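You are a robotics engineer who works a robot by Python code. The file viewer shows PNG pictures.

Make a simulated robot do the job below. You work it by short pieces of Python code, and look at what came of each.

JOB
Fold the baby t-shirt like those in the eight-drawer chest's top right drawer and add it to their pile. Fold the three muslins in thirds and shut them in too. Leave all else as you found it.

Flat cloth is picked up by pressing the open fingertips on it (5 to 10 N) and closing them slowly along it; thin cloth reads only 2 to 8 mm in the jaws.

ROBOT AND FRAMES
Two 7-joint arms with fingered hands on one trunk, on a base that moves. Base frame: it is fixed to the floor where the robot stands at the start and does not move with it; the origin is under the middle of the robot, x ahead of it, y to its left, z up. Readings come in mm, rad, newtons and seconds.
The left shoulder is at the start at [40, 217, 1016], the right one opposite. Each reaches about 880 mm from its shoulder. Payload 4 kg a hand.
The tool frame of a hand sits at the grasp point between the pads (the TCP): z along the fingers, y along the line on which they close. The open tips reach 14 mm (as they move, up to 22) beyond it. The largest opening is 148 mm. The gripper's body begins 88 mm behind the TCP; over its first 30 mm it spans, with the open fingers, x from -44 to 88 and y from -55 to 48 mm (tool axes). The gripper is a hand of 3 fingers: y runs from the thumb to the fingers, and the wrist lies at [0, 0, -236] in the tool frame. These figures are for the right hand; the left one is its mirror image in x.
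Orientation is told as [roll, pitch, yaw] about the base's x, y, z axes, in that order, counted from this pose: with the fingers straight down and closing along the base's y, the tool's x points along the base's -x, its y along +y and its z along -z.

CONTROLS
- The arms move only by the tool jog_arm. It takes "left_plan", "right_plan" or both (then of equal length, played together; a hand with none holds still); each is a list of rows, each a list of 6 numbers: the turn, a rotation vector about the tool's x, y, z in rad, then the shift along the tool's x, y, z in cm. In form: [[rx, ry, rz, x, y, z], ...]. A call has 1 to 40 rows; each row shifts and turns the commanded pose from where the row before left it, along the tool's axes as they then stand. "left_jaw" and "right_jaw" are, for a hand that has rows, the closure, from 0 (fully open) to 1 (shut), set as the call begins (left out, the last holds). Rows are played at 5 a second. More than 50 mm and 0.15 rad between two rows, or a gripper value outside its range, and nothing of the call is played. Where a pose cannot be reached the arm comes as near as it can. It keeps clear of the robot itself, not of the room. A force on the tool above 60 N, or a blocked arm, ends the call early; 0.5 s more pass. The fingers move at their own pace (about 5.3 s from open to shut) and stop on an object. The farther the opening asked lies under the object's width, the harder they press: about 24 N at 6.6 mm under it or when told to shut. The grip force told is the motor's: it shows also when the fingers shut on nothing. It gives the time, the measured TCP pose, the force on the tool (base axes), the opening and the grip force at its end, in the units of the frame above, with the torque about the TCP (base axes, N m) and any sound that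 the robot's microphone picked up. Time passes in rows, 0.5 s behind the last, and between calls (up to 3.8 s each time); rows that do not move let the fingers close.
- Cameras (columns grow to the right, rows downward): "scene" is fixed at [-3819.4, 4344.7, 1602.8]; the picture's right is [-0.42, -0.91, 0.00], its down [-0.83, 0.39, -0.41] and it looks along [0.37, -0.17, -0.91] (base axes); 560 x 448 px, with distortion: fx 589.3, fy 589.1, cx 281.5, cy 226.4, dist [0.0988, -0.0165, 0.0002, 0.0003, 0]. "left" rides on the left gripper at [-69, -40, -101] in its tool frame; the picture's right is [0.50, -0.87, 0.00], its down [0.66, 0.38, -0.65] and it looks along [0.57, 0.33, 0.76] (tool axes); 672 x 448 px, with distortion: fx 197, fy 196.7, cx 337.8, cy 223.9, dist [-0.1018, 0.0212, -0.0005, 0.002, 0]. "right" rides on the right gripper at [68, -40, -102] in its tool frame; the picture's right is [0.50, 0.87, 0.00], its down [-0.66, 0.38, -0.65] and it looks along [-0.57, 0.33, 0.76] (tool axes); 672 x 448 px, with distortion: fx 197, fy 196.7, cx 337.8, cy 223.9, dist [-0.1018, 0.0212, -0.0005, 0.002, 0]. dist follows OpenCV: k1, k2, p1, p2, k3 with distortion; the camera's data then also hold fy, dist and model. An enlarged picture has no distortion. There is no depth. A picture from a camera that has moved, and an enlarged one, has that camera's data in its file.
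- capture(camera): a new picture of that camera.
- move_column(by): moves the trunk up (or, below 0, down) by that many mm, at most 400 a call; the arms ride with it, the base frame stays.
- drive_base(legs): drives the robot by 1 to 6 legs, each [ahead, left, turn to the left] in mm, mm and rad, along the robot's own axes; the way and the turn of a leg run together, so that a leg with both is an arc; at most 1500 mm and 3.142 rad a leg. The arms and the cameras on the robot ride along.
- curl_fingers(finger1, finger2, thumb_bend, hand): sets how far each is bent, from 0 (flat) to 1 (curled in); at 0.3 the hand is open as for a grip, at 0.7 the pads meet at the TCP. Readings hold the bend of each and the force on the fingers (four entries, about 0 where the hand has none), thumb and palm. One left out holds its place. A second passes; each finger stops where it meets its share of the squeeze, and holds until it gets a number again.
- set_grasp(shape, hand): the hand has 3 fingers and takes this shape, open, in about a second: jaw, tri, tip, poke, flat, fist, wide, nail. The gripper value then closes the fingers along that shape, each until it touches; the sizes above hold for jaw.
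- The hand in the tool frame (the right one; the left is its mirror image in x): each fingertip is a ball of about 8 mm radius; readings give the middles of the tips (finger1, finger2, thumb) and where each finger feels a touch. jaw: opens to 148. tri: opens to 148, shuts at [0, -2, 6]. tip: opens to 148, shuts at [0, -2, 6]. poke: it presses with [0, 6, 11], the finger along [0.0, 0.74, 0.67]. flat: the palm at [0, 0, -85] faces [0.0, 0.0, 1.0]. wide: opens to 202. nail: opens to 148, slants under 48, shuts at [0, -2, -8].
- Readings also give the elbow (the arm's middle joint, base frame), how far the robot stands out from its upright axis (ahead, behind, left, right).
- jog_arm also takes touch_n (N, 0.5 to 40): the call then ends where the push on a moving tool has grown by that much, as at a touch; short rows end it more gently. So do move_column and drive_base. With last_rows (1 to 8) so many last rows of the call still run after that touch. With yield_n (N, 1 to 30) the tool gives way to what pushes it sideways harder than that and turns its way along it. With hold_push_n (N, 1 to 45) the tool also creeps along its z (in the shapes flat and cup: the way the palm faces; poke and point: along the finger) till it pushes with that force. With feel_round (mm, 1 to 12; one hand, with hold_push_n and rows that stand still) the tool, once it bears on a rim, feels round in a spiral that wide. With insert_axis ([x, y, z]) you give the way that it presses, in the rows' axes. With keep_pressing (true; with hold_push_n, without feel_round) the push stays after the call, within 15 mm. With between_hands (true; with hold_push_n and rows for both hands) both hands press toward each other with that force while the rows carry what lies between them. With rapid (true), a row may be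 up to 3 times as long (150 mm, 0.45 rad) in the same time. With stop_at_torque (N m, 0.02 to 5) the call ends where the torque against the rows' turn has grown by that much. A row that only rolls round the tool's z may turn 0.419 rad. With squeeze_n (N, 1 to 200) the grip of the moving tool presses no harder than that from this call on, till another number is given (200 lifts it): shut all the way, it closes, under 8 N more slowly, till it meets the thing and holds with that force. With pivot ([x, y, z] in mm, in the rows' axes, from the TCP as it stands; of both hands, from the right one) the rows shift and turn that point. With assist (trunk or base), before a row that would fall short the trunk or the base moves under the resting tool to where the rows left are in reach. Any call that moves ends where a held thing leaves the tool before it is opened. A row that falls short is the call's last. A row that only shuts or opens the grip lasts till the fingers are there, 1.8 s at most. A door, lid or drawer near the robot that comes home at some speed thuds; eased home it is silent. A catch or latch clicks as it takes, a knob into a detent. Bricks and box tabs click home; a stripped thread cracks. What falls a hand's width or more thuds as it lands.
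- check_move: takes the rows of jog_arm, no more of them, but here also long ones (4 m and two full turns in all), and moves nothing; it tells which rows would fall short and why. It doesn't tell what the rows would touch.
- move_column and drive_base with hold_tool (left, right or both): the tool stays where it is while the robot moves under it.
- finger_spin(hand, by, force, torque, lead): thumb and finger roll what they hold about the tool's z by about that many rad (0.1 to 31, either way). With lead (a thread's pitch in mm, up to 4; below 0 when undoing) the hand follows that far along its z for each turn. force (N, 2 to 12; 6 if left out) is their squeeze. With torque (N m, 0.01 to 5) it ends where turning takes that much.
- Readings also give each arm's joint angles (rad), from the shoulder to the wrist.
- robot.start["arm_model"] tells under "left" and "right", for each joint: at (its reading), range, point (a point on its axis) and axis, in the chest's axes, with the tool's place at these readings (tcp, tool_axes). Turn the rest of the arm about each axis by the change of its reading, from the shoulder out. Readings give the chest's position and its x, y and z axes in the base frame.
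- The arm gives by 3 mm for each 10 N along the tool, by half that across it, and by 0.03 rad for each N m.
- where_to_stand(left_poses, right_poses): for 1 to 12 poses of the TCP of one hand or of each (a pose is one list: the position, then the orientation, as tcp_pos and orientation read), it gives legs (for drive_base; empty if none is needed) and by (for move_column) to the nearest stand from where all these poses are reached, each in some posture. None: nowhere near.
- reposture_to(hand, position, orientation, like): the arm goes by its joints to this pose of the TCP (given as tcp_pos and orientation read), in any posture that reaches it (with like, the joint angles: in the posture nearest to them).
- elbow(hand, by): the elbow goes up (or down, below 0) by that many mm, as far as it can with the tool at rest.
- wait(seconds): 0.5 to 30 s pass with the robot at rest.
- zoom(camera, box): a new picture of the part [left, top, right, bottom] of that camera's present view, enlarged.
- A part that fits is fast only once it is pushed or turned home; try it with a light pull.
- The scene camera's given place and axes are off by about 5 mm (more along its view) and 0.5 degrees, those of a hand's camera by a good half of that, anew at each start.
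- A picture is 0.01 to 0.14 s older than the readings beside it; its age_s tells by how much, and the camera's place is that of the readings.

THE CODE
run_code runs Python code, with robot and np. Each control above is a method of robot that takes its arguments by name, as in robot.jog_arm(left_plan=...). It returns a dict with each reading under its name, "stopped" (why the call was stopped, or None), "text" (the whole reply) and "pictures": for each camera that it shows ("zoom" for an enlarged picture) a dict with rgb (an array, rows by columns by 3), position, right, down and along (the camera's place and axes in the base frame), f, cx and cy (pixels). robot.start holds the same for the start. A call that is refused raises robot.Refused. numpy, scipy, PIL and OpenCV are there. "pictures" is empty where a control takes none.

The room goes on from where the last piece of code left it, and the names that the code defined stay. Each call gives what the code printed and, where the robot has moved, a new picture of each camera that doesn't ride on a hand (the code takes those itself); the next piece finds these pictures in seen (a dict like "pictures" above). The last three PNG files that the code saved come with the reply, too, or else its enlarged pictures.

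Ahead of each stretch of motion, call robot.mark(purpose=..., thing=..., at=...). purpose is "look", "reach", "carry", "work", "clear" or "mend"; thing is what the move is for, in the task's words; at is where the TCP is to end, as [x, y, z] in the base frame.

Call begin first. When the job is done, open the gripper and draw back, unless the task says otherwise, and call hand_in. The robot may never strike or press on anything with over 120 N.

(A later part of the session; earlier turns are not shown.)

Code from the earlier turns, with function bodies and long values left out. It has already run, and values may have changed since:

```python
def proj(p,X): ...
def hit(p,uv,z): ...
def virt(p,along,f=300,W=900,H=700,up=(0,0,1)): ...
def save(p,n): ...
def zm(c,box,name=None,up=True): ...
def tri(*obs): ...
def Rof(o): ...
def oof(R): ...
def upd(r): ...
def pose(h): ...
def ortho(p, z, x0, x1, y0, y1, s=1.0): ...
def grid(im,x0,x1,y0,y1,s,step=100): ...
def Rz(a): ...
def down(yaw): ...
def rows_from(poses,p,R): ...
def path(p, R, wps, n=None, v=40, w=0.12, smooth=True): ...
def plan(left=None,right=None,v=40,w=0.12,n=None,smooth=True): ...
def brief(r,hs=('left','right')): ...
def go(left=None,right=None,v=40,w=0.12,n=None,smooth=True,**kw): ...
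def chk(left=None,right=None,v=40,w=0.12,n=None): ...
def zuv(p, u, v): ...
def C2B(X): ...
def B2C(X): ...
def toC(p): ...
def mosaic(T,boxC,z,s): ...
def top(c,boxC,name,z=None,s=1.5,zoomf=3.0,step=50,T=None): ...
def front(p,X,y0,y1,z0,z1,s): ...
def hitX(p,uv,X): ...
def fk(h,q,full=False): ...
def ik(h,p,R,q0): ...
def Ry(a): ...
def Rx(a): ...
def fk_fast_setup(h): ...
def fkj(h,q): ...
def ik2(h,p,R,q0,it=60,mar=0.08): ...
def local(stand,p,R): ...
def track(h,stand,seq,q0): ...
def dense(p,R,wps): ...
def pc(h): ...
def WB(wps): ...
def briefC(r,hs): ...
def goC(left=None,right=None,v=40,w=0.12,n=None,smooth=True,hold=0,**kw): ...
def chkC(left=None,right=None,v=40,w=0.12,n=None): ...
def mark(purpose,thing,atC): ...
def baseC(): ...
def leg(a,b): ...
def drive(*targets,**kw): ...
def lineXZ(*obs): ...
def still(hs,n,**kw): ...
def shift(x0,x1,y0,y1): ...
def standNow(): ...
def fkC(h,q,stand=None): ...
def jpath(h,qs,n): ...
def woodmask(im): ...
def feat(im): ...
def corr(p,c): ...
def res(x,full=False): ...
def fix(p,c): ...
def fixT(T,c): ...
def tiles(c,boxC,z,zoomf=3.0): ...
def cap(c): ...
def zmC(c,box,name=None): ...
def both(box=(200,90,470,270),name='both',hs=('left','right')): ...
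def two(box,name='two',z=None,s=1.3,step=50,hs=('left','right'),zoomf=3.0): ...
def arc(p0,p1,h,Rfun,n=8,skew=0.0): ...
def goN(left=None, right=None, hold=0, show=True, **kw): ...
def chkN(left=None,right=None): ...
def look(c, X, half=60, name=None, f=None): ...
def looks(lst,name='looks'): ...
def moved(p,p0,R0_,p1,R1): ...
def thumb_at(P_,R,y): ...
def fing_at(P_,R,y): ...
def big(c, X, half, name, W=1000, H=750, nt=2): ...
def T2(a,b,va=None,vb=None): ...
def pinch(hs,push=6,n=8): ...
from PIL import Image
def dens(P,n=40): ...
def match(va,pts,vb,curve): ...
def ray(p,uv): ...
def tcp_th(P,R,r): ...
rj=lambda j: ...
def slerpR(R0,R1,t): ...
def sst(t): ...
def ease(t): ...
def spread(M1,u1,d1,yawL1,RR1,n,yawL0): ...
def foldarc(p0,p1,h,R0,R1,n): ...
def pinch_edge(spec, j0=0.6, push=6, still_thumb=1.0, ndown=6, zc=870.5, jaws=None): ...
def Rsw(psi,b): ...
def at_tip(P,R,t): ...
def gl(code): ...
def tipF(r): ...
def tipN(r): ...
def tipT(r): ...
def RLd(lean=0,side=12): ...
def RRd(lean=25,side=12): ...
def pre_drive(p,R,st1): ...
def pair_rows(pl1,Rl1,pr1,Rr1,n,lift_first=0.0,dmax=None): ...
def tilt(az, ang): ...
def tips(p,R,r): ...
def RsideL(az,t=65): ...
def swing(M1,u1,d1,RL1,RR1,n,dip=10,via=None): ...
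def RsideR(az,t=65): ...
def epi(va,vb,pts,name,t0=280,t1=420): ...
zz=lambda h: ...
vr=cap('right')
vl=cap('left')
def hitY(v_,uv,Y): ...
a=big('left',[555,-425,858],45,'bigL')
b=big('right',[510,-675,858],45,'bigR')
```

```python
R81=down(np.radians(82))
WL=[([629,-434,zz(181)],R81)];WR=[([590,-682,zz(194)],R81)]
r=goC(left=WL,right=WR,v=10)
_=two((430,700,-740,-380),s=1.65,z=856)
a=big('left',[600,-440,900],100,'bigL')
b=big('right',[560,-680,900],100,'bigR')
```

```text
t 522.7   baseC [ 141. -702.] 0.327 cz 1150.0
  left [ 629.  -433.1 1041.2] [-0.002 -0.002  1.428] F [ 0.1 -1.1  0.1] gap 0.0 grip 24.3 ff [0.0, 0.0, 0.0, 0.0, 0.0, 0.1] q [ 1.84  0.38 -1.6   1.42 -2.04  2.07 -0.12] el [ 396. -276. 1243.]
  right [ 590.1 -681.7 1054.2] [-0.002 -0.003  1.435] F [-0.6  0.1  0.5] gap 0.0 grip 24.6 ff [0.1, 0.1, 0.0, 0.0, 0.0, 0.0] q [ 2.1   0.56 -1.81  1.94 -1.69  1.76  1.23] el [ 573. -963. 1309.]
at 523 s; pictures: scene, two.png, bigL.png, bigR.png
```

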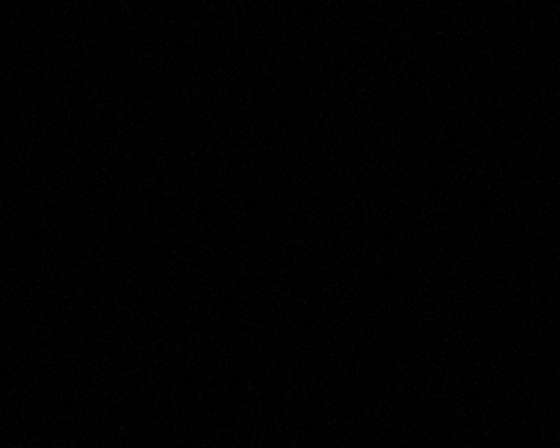

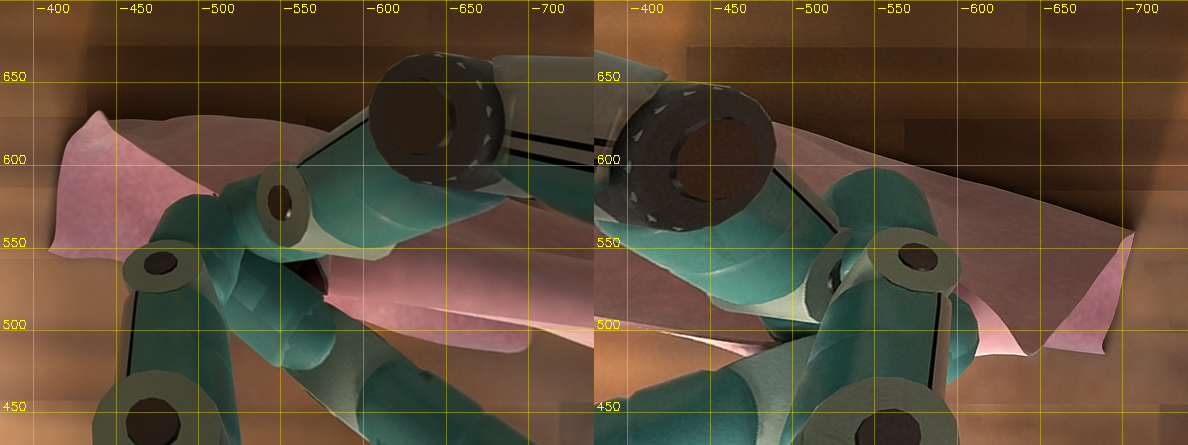

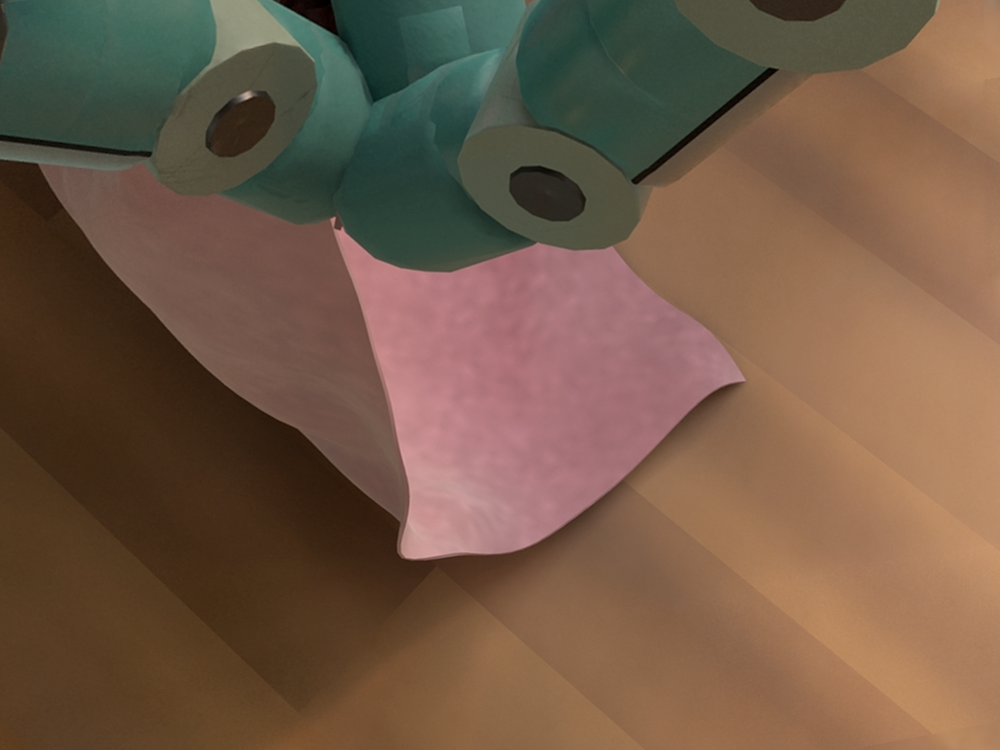

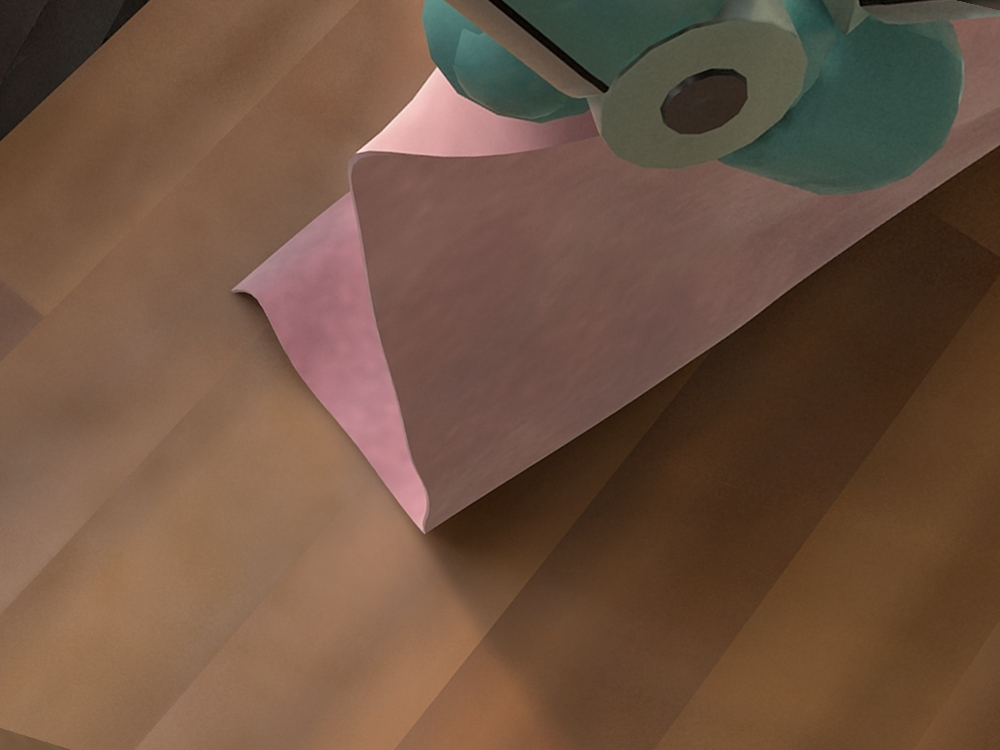

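```python
R78=down(np.radians(79))
WL=[([642,-440,zz(170)],R78)];WR=[([618,-691,zz(170)],R78)]
r=goC(left=WL,right=WR,v=8)
_=two((430,700,-740,-380),s=1.65,z=856)
a=big('left',[610,-440,900],100,'bigL')
b=big('right',[570,-690,900],100,'bigR')
```

```text
t 524.7   baseC [ 141. -702.] 0.327 cz 1150.0
  left [ 642.6 -440.5 1030.4] [ 0.002 -0.003  1.382] F [-0.1  0.3  0.1] gap 0.0 grip 24.3 ff [0.0, 0.0, 0.1, 0.1, 0.1, 0.0] q [ 1.82  0.34 -1.61  1.36 -2.04  2.04 -0.18] el [ 406. -288. 1238.]
  right [ 618.  -691.1 1031.1] [0.    0.002 1.381] F [-0.4  0.   0.7] gap 0.0 grip 23.8 ff [0.0, 0.1, 0.0, 0.1, 0.1, 0.0] q [ 2.06  0.58 -1.86  1.89 -1.73  1.74  1.21] el [ 580. -969. 1294.]
at 525 s; pictures: scene, two.png, bigL.png, bigR.png
```

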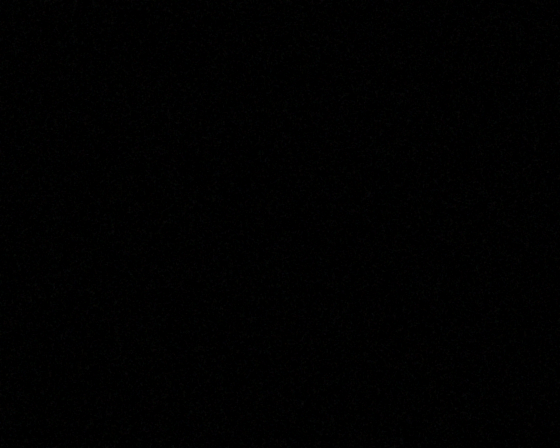

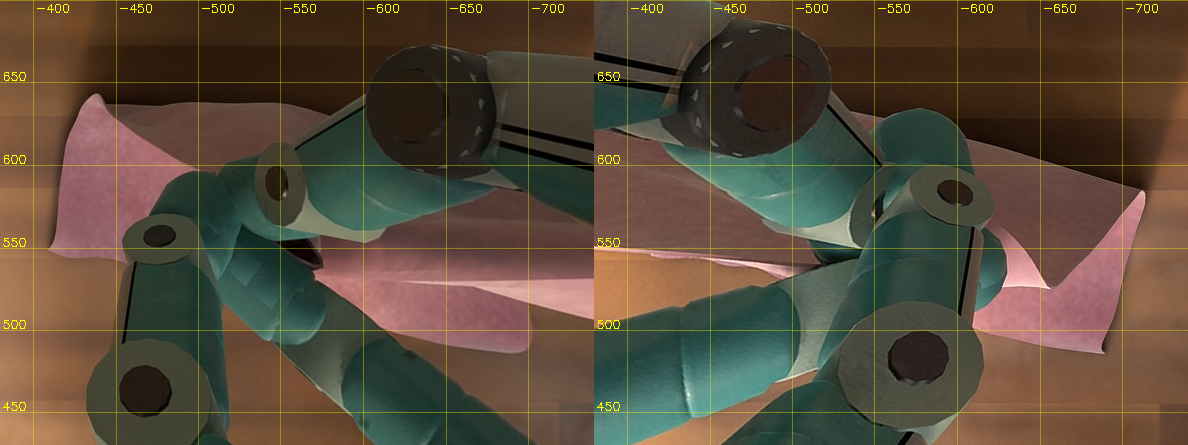

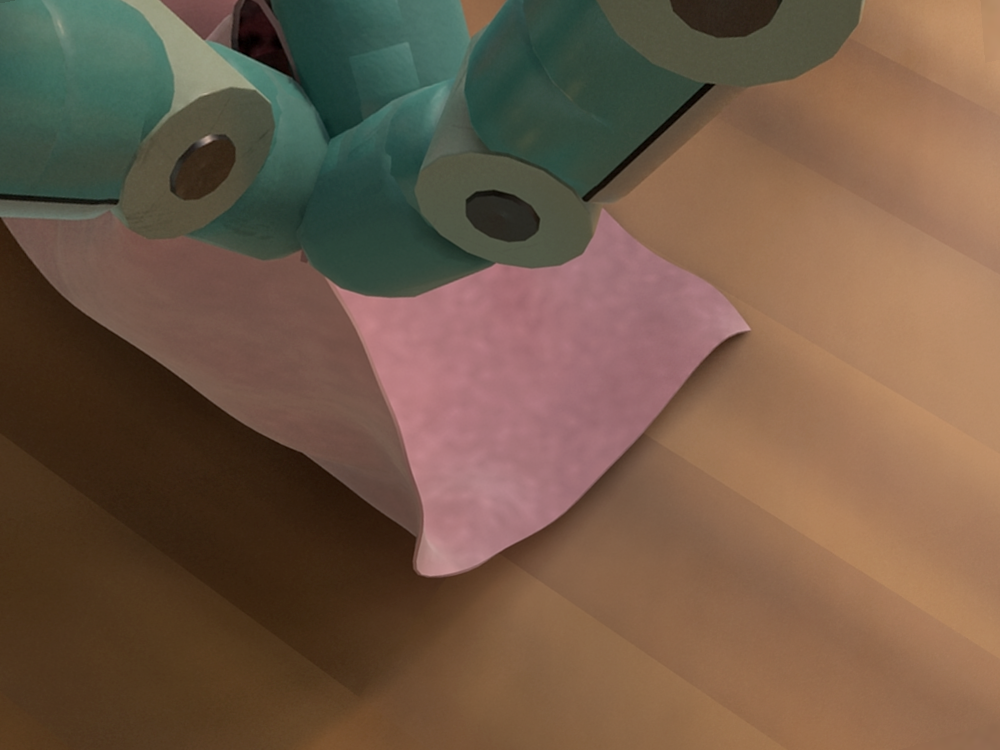

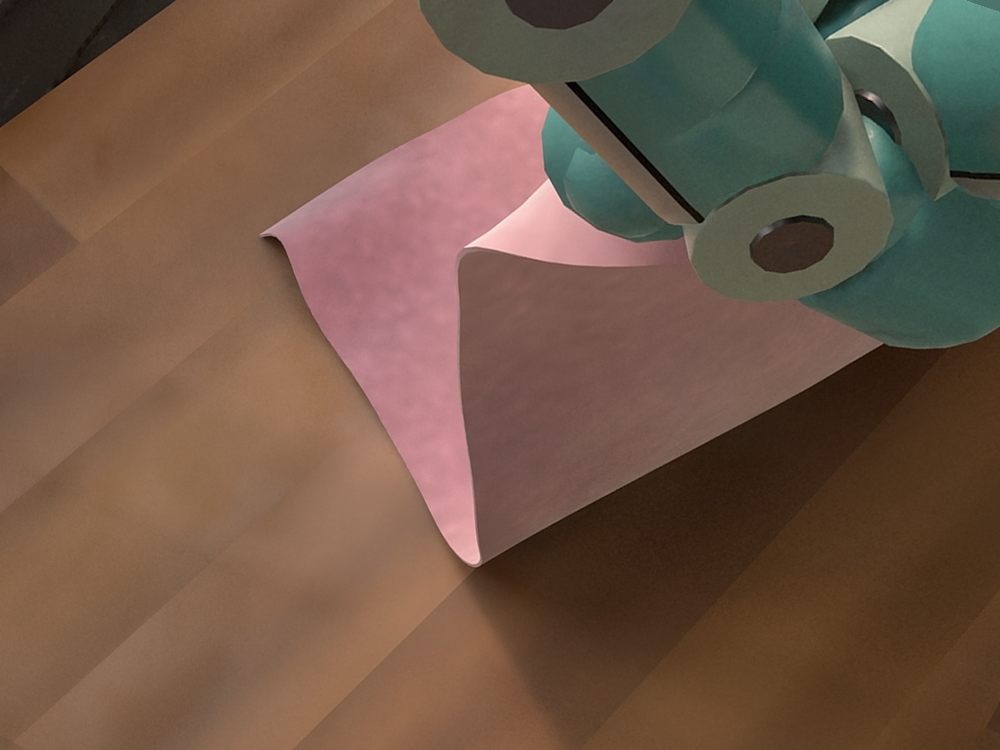

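```python
n=12;L=[];Rr_=[]
for i in range(1,n+1):
    s=ease(i/n);Rq=down(np.radians(79-2*s))
    L.append((np.array([642.5-94*s,-440.5+22*s,zz(170-92*s-3*np.sin(np.pi*s))]),Rq))
    Rr_.append((np.array([618-125*s,-691+27*s,zz(170-87*max(0,(s-0.12)/0.88)-3*np.sin(np.pi*s))]),Rq))
r=goN(left=L,right=Rr_)
_=two((430,700,-740,-380),s=1.65,z=860)
a=big('left',[590,-425,880],80,'bigL')
b=big('right',[530,-690,880],80,'bigR')
```

```text
t 528.5   baseC [ 141. -702.] 0.327 cz 1149.3
  left [ 549.  -419.7  938.3] [-0.007  0.002  1.347] F [ 0.2  0.2 -0.2] gap 0.0 grip 24.4 ff [0.0, 0.1, 0.1, 0.1, 0.0, 0.0] q [ 1.64  0.59 -1.59  1.86 -2.13  1.91  0.1 ] el [ 355. -214. 1173.]
  right [ 492.9 -664.4  942.9] [-0.002  0.005  1.337] F [-0.6 -1.   0.8] gap 0.0 grip 23.9 ff [0.0, 0.0, 0.0, 0.0, 0.0, 0.0] q [ 1.87  0.44 -1.8   2.28 -1.89  1.58  1.89] el [ 604. -911. 1246.]
at 528 s; pictures: scene, two.png, bigL.png, bigR.png
```

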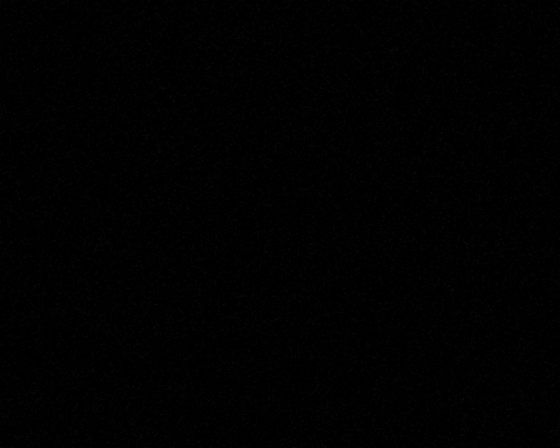

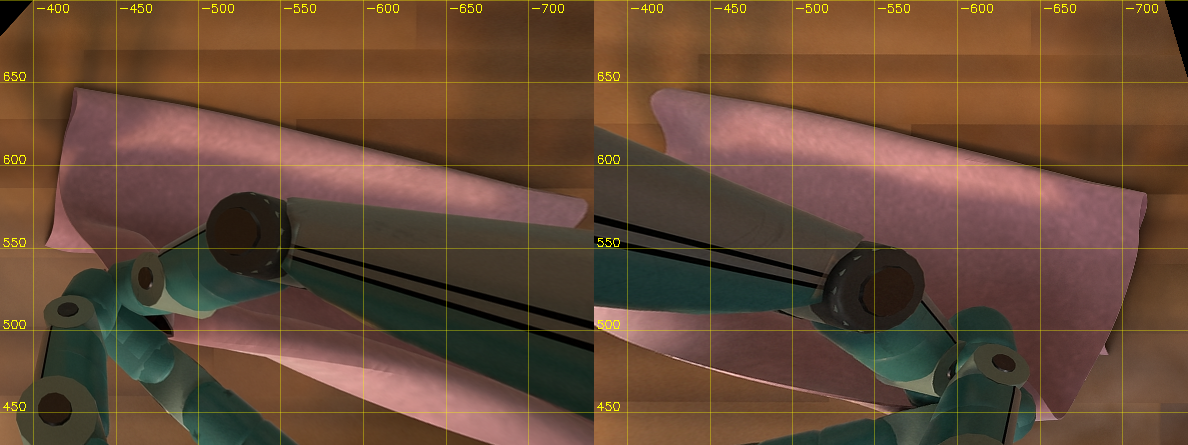

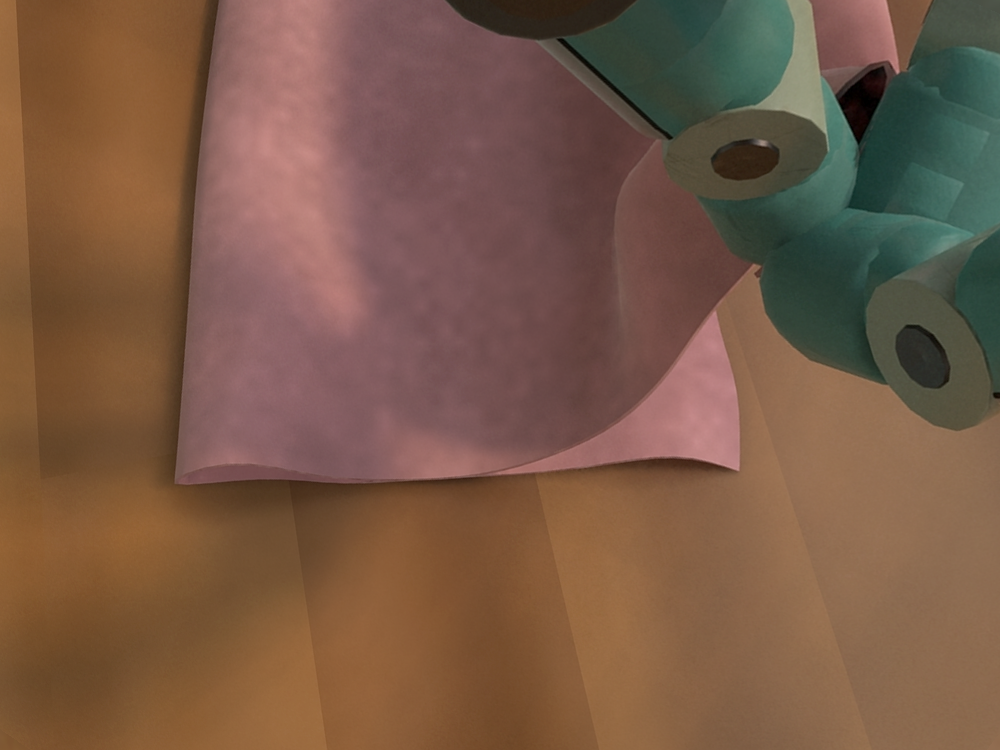

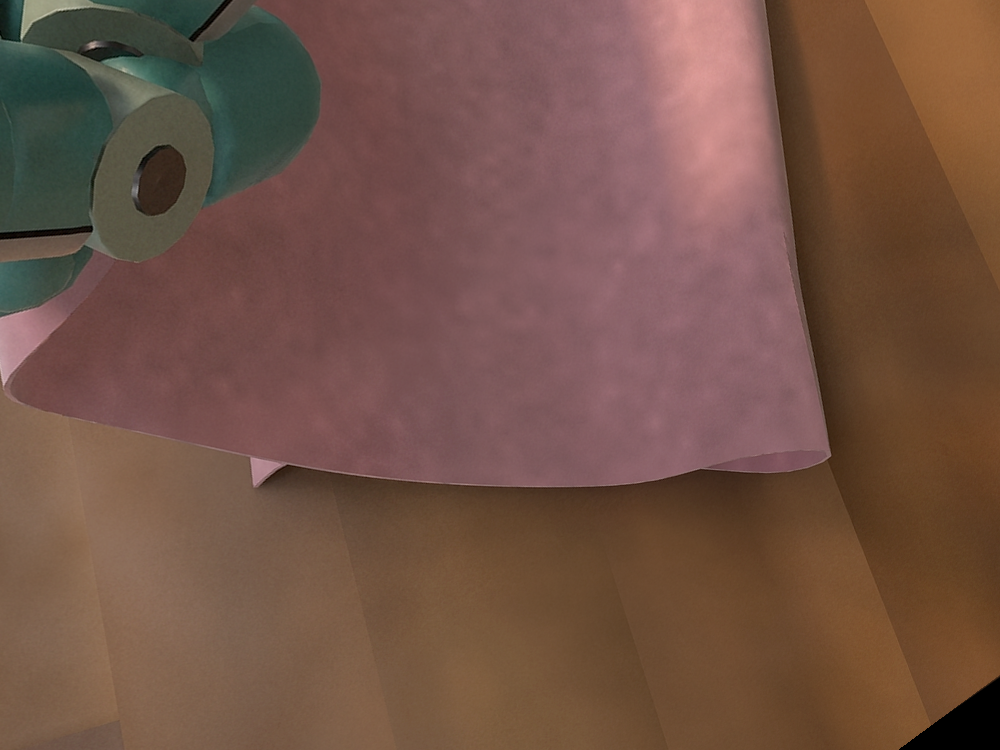

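```python
Rq=down(np.radians(77))
WL=[([541,-419,zz(50)],Rq)];WR=[([487,-662,zz(72)],Rq)]
r=goC(left=WL,right=WR,v=8)
_=two((430,700,-740,-380),s=1.65,z=860)
a=big('left',[575,-425,875],70,'bigL')
b=big('right',[500,-680,880],70,'bigR')
```

```text
t 529.9   baseC [ 141. -702.] 0.327 cz 1149.3
  left [ 541.  -418.4  910.2] [ 0.002 -0.002  1.34 ] F [-0.1  0.   0.2] gap 0.0 grip 23.8 ff [0.0, 0.0, 0.0, 0.1, 0.0, 0.1] q [ 1.59  0.61 -1.61  1.89 -2.16  1.87  0.13] el [ 352. -211. 1156.]
  right [ 487.5 -662.3  932.8] [ 0.004 -0.005  1.346] F [0.  1.1 0.7] gap 0.0 grip 23.7 ff [0.0, 0.0, 0.0, 0.0, 0.1, 0.0] q [ 1.85  0.43 -1.81  2.3  -1.92  1.56  1.92] el [ 606. -908. 1238.]
at 530 s; pictures: scene, two.png, bigL.png, bigR.png
```

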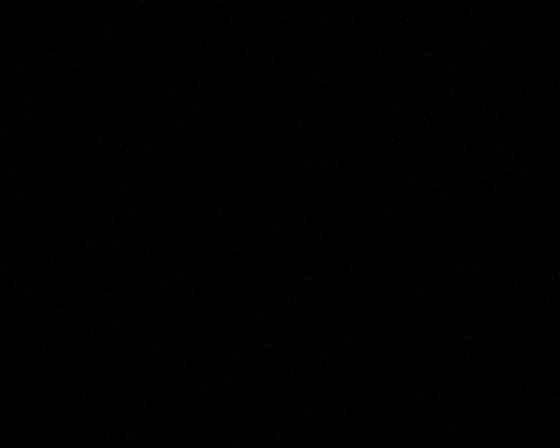

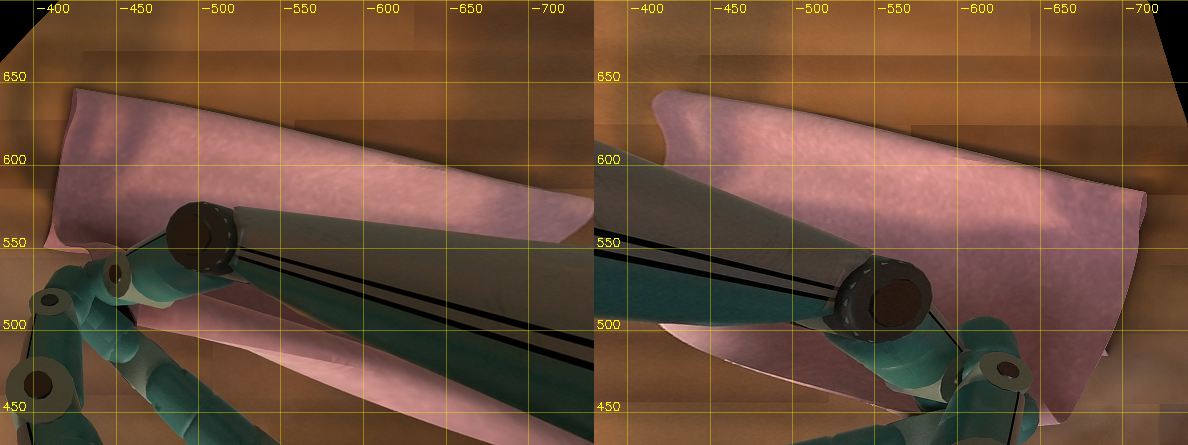

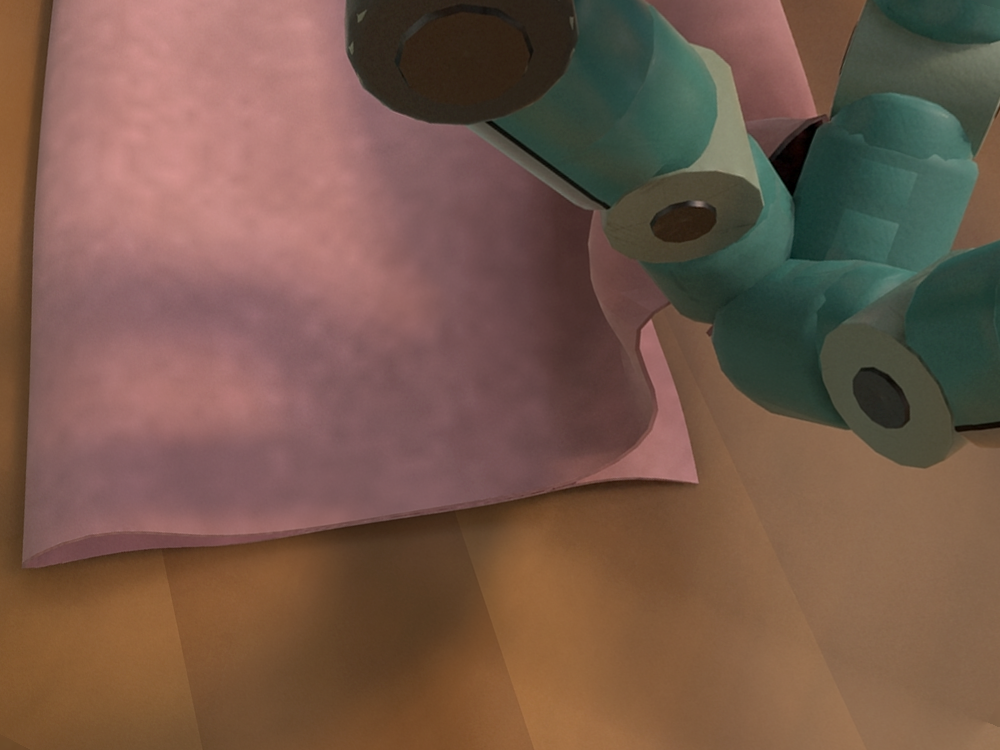

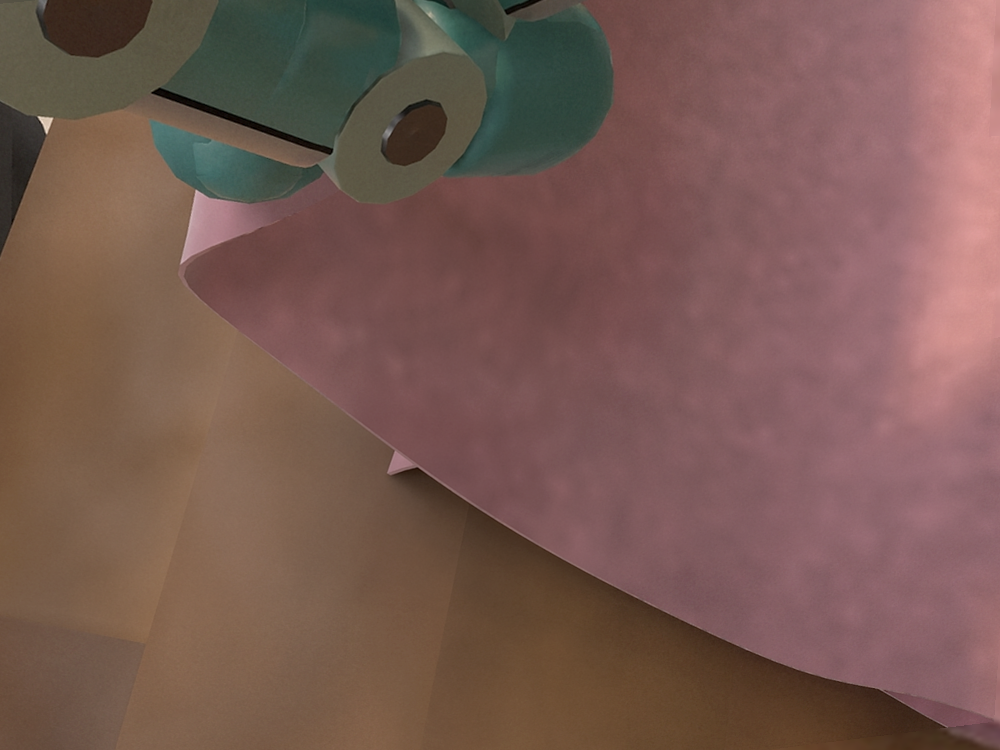

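```python
uu=np.array([np.cos(np.radians(-12.5)),np.sin(np.radians(-12.5)),0])
def lastleg(c,h_,rad,a1,n,Rend):
    p0,Rs_=pc(h_);q=p0+Rs_[:,2]*6;c=np.array(c,float)
    x0=(q-c)@uu;z0=q[2]-c[2];r0_=np.hypot(x0,z0);a0=np.arctan2(z0,x0)
    lat=(q-c)-x0*uu-[0,0,z0];out=[]
    for i in range(1,n+1):
        t=ease(i/n);an=a0+(a1-a0)*t;rr_=r0_+(rad-r0_)*min(1,t*1.5);Rq=slerpR(Rs_,Rend,t)
        out.append((c+lat+uu*rr_*np.cos(an)+[0,0,rr_*np.sin(an)]-Rq[:,2]*6,Rq))
    return out
Rend=tilt(167.5,14)@down(np.radians(77.5))
L=lastleg([553,-421,862],'left',55,np.radians(16),11,Rend)
Rr_=lastleg([493,-664,862],'right',78,np.radians(12),11,Rend)
print(L[-1][0],Rr_[-1][0],np.linalg.norm(L[-1][0]-Rr_[-1][0]),[round(np.linalg.norm(l[0]-r_[0])) for l,r_ in zip(L,Rr_)])
if chkN(left=L,right=Rr_):
    r=goN(left=L,right=Rr_)
    _=two((430,700,-740,-380),s=1.65,z=860)
    _=both(box=(170,40,500,260))
```

```text
[ 606.01500915 -432.83971293  882.98182893] [ 569.01973622 -680.30606907  884.03888624] 250.21863441928852 [251, 251, 251, 250, 250, 250, 250, 250, 250, 250, 250]
every row is in reach
t 533.3   baseC [ 141. -702.] 0.327 cz 1149.2
  left [ 606.3 -432.3  883.1] [0.244 0.    1.353] F [0.7 0.1 0. ] gap 0.0 grip 24.2 ff [0.0, 0.1, 0.1, 0.0, 0.0, 0.0] q [ 1.61  0.3  -1.75  1.31 -2.05  1.99 -0.2 ] el [ 424. -296. 1157.]
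  right [ 568.8 -680.1  884.1] [ 0.243 -0.002  1.354] F [-0.4  1.7  0.2] gap 0.0 grip 24.5 ff [0.0, 0.0, 0.0, 0.1, 0.0, 0.0] q [ 1.7   0.6  -1.87  1.93 -1.74  1.5   1.36] el [ 608. -966. 1183.]
at 533 s; pictures: scene, two.png, both.png
```

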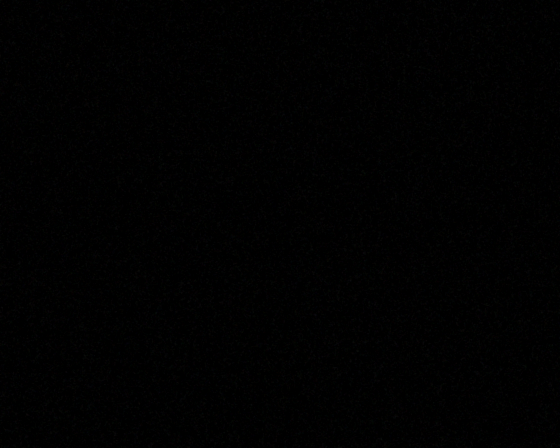

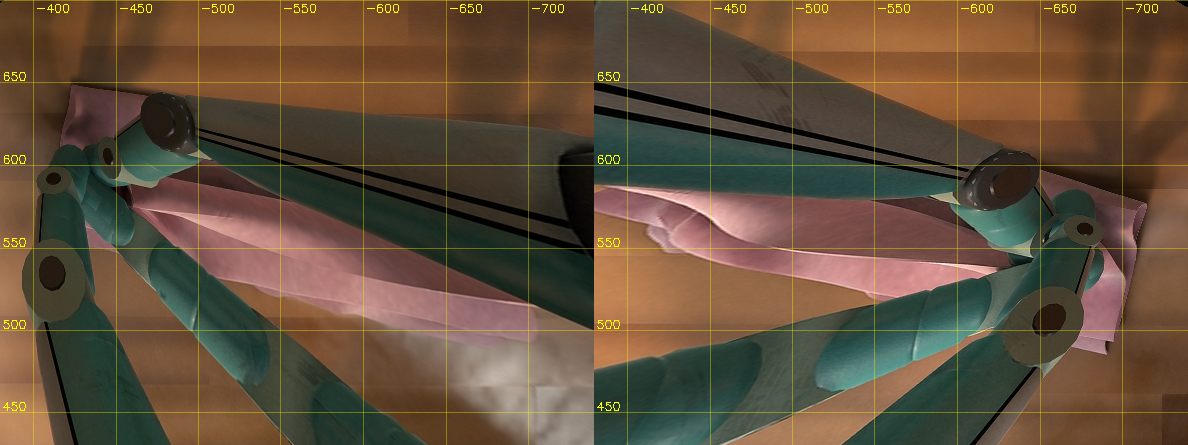

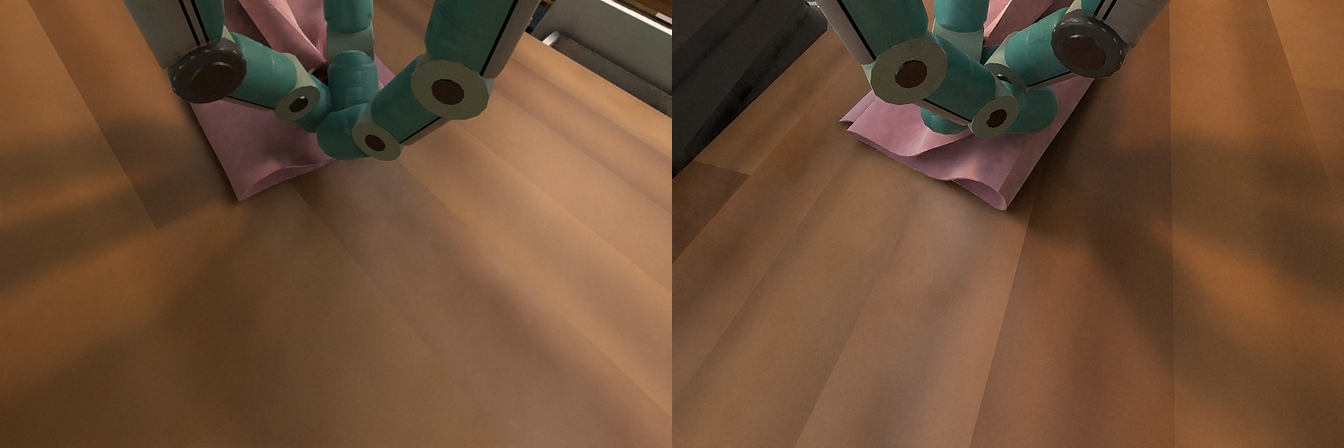

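```python
import inspect
print(pc('left')[0],pc('right')[0])
both(box=(170,60,510,300))
T=two((440,720,-780,-340),s=1.5)
```

```text
[ 606.29823514 -432.29162618  883.1       ] [ 568.80252886 -680.11336052  884.1       ]
at 533 s; pictures: both.png, two.png
```

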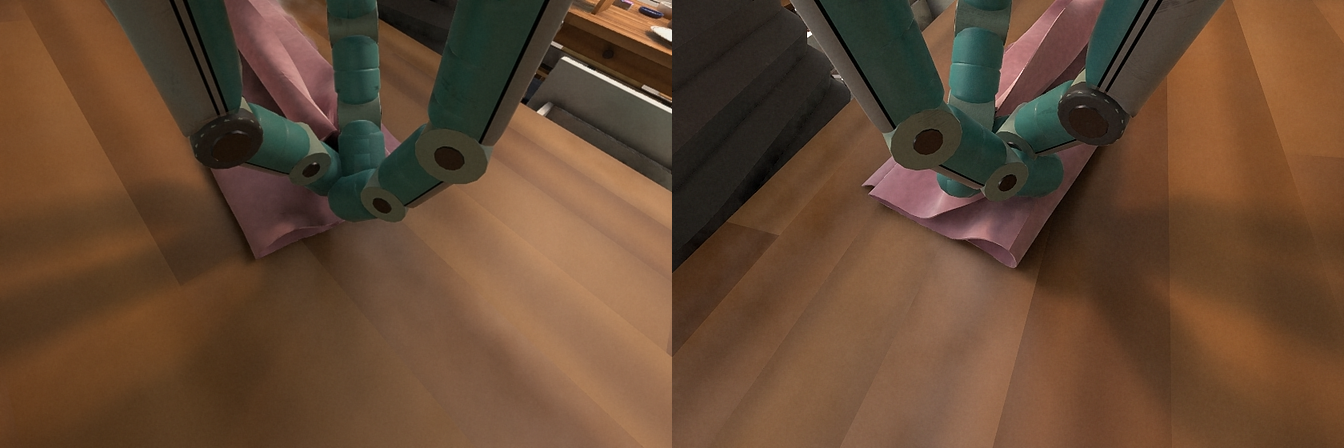

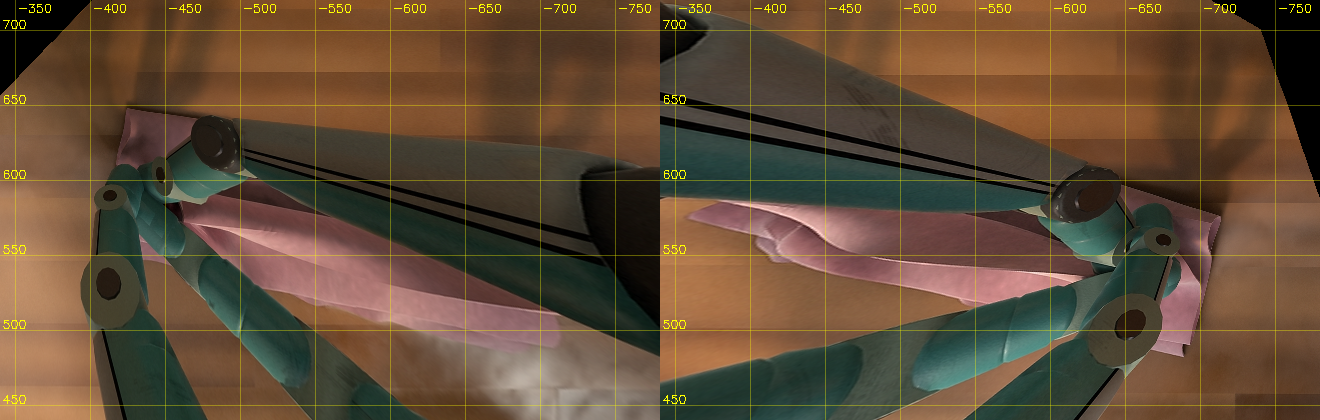

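```python
pl,Rl=pc('left');pr,Rr=pc('right')
u3=np.array([uu[0],uu[1],0.])
mark('clear','pink muslin',pl+u3*16+[0,0,4])
n=9
L_=[(pl+u3*16*ease(i/n)+[0,0,4*ease(i/n)],Rl) for i in range(1,n+1)]
R_=[(pr+u3*12*ease(i/n)+[0,0,4*ease(i/n)],Rr) for i in range(1,n+1)]
r=goN(left=L_,right=R_,left_jaw=0.7,right_jaw=0.7)
print(r['text'][:1500])
both(box=(170,60,510,300))
T=two((440,720,-780,-340),s=1.5)
```

```text
t 535.3   baseC [ 141. -702.] 0.327 cz 1149.2
  left [ 621.5 -435.6  886.9] [0.246 0.    1.353] F [ 0.1  0.6 -0.1] gap 43.8 grip 0.0 ff [0.0, 0.0, 0.0, 0.0, 0.0, 0.0] q [ 1.61  0.25 -1.77  1.23 -2.04  2.   -0.25] el [ 433. -311. 1160.]
  right [ 580.9 -682.6  888.3] [ 0.243 -0.002  1.356] F [-0.5  0.7  0.6] gap 44.2 grip 0.1 ff [0.0, 0.0, 0.0, 0.1, 0.0, 0.0] q [ 1.71  0.6  -1.87  1.89 -1.73  1.52  1.31] el [ 608. -967. 1186.]
t: 535.3
left_tcp_pos: [717.9, -246.2, 886.9]
left_orientation: [0.246, 0.0, 1.634]
left_force: [-0.1, 0.6, -0.1]
left_wrist_torque: [-0.14, 0.01, 0.03]
left_finger_gap: 43.8
left_grip_force: 0.0
left_shape: jaw
left_bend: [0.58, 0.58, 0.58]
left_finger forces: [0.0, 0.0, 0.0, 0.0, 0.0, 0.0]
left_fingertips: [[-26.4, 15.8, 4.6], [26.1, 14.8, 5.9], [0.2, -29.7, 5.6]]
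left_joint angles: [1.614, 0.251, -1.766, 1.225, -2.035, 2.002, -0.251]
left_elbow: [502.0, -179.0, 1160.0]
right_tcp_pos: [747.4, -494.7, 888.3]
right_orientation: [0.243, -0.002, 1.637]
right_force: [-0.7, 0.5, 0.6]
right_wrist_torque: [-0.06, -0.11, 0.02]
right_finger_gap: 44.2
right_grip_force: 0.1
right_shape: jaw
right_bend: [0.58, 0.58, 0.58]
right_finger forces: [0.0, 0.0, 0.0, 0.1, 0.0, 0.0]
right_fingertips: [[25.6, 15.0, 5.8], [-25.9, 15.0, 5.6], [-0.3, -29.5, 6.5]]
right_joint angles: [1.71, 0.599, -1.868, 1.894, -1.73, 1.515, 1.307]
right_elbow: [852.0, -760.1, 1186.0]
left joints allow a turn about the tool's z of: [2.793, -3.665]
right joints allow a turn about the tool's z of: [1.745, -4.189]
trunk travel left (down, up): [-321.0, 185.0]
robot x, y, heading: [330.5, -635.6, 0.608]
stands out: [660.0, 280.0, 350.0, 470.0]
chest position: [337.5, -633.9, 1149.2]
chest axes: [[0.8204, 0.5718, -0.0052], [-0.5718, 0.8204, 0.0006], [0.0046, 0.0025, 1.0]]
at 535 s; pictures: scene, both.png, two.png
```

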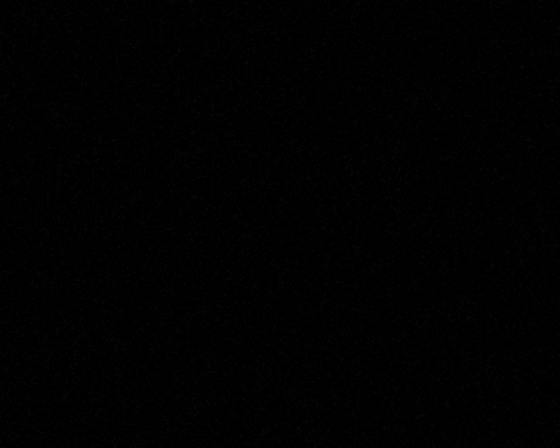

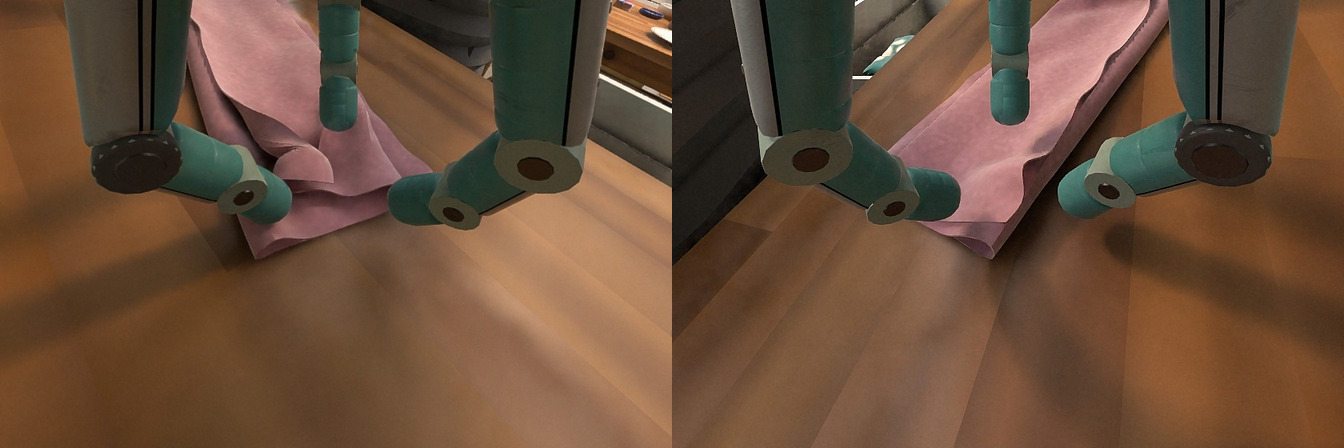

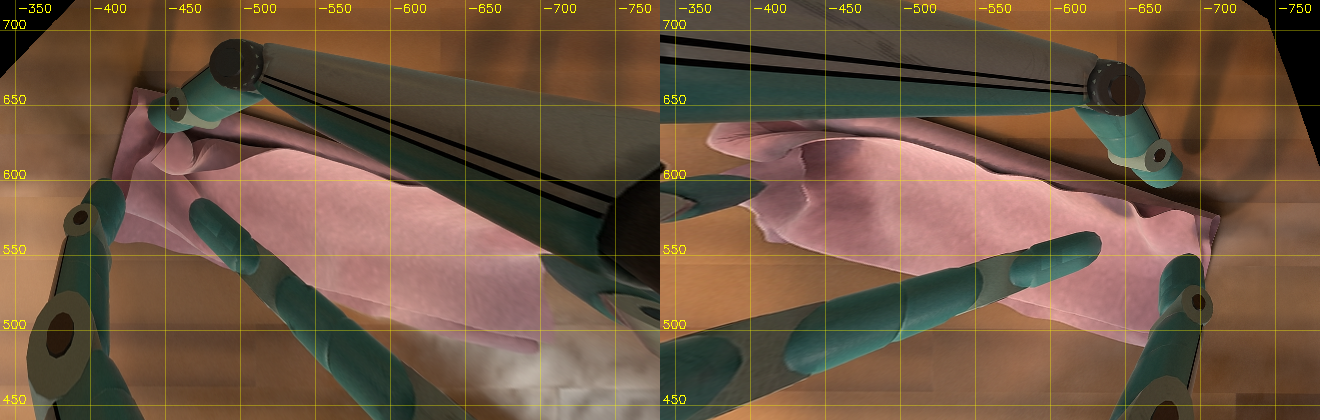

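```python
va=big('left',(610,-450,868),90,'a')
vb=big('right',(600,-460,868),110,'b')
```

```text
at 535 s; pictures: a.png, b.png
```

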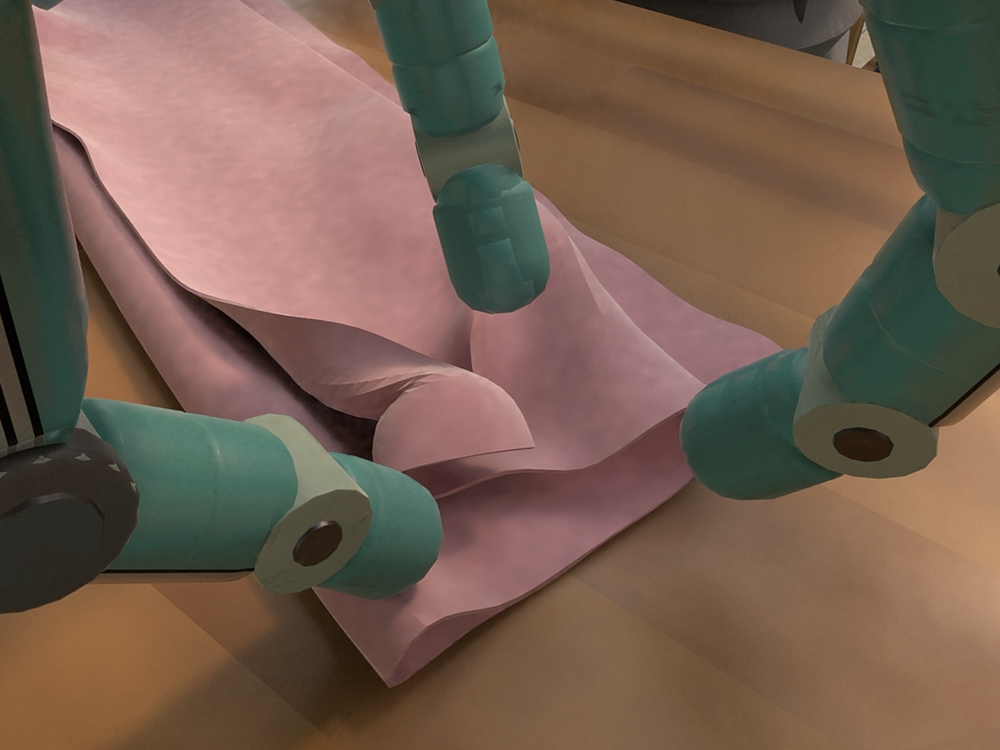

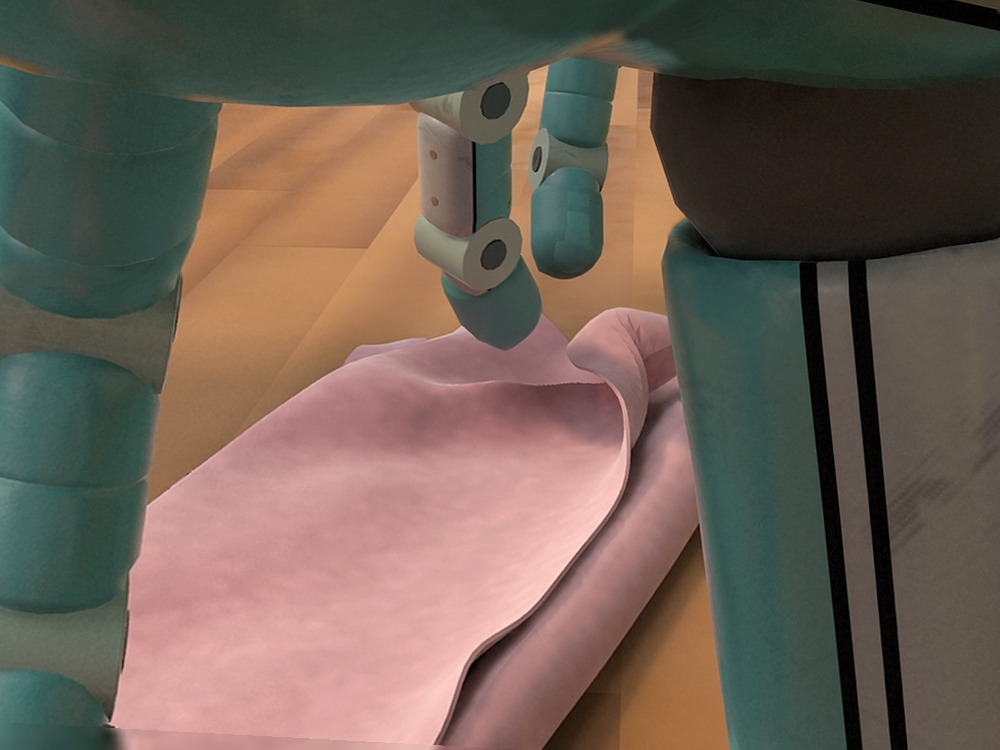

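```python
print(tri((va,(533,447)),(vb,(568,355))))
for uv in [(533,447),(405,472),(440,372),(375,420),(445,497),(690,410),(560,470),(390,687),(780,348),(480,330),(540,200),(180,285),(300,390)]:
    print(uv,[np.round(hit(va,uv,z)[:2]) for z in (858,866,874,882)])
for uv in [(568,355),(620,308),(668,320),(540,318),(605,382),(460,383),(340,365)]:
    print(uv,[np.round(hit(vb,uv,z)[:2]) for z in (858,866,874,882)])
print(va['position'],vb['position'])
p,R=pc('left')
for t in [[-26.4, 15.8, 4.6], [26.1, 14.8, 5.9], [0.2, -29.7, 5.6]]: print(np.round(p+R@np.array(t),1))
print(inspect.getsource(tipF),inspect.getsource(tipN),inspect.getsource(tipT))
```

```text
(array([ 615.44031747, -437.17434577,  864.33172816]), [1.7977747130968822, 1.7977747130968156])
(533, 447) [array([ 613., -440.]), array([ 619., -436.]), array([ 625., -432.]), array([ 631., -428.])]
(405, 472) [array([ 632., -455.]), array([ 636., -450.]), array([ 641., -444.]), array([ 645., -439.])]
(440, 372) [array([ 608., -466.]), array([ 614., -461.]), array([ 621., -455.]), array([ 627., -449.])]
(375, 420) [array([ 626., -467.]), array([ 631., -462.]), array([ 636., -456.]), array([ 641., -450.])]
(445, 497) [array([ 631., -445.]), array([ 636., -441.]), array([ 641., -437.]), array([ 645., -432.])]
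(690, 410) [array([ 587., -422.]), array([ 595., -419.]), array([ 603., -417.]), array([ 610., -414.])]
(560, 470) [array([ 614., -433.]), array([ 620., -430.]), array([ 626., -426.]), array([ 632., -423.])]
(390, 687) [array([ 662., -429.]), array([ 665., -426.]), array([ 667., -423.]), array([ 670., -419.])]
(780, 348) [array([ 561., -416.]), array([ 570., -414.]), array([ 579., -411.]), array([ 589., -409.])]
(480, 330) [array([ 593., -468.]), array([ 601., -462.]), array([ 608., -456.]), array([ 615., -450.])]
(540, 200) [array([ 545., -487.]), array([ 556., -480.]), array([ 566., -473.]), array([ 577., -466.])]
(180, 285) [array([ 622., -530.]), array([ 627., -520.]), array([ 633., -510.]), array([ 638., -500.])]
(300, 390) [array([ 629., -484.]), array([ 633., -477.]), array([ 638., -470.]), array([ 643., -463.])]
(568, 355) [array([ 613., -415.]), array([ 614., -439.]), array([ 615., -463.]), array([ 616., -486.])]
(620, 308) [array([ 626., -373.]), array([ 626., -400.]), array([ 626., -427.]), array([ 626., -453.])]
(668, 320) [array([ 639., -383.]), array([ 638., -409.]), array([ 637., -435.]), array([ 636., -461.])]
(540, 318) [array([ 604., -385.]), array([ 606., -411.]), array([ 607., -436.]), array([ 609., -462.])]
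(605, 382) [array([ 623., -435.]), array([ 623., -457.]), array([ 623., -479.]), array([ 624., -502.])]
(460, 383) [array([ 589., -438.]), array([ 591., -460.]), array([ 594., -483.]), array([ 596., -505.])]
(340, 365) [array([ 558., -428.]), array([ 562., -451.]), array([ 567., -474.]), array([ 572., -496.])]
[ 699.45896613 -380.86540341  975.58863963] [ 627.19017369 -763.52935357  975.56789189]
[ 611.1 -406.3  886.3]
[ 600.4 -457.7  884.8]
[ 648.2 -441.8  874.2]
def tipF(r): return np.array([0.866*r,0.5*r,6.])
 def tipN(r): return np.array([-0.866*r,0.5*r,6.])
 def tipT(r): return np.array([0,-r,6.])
at 535 s; pictures: none, as the robot has not moved
```

```python
RLe=down(np.radians(-12.5));RRe=down(np.radians(167.5))
L_,R_=pair_rows((612,-430,928),RLe,(534,-695,928),RRe,16,lift_first=0.12)
c=chkN(left=L_,right=R_);print(c['text'] if isinstance(c,dict) else c)
```

```text
every row is in reach
True
at 535 s; pictures: scene
```

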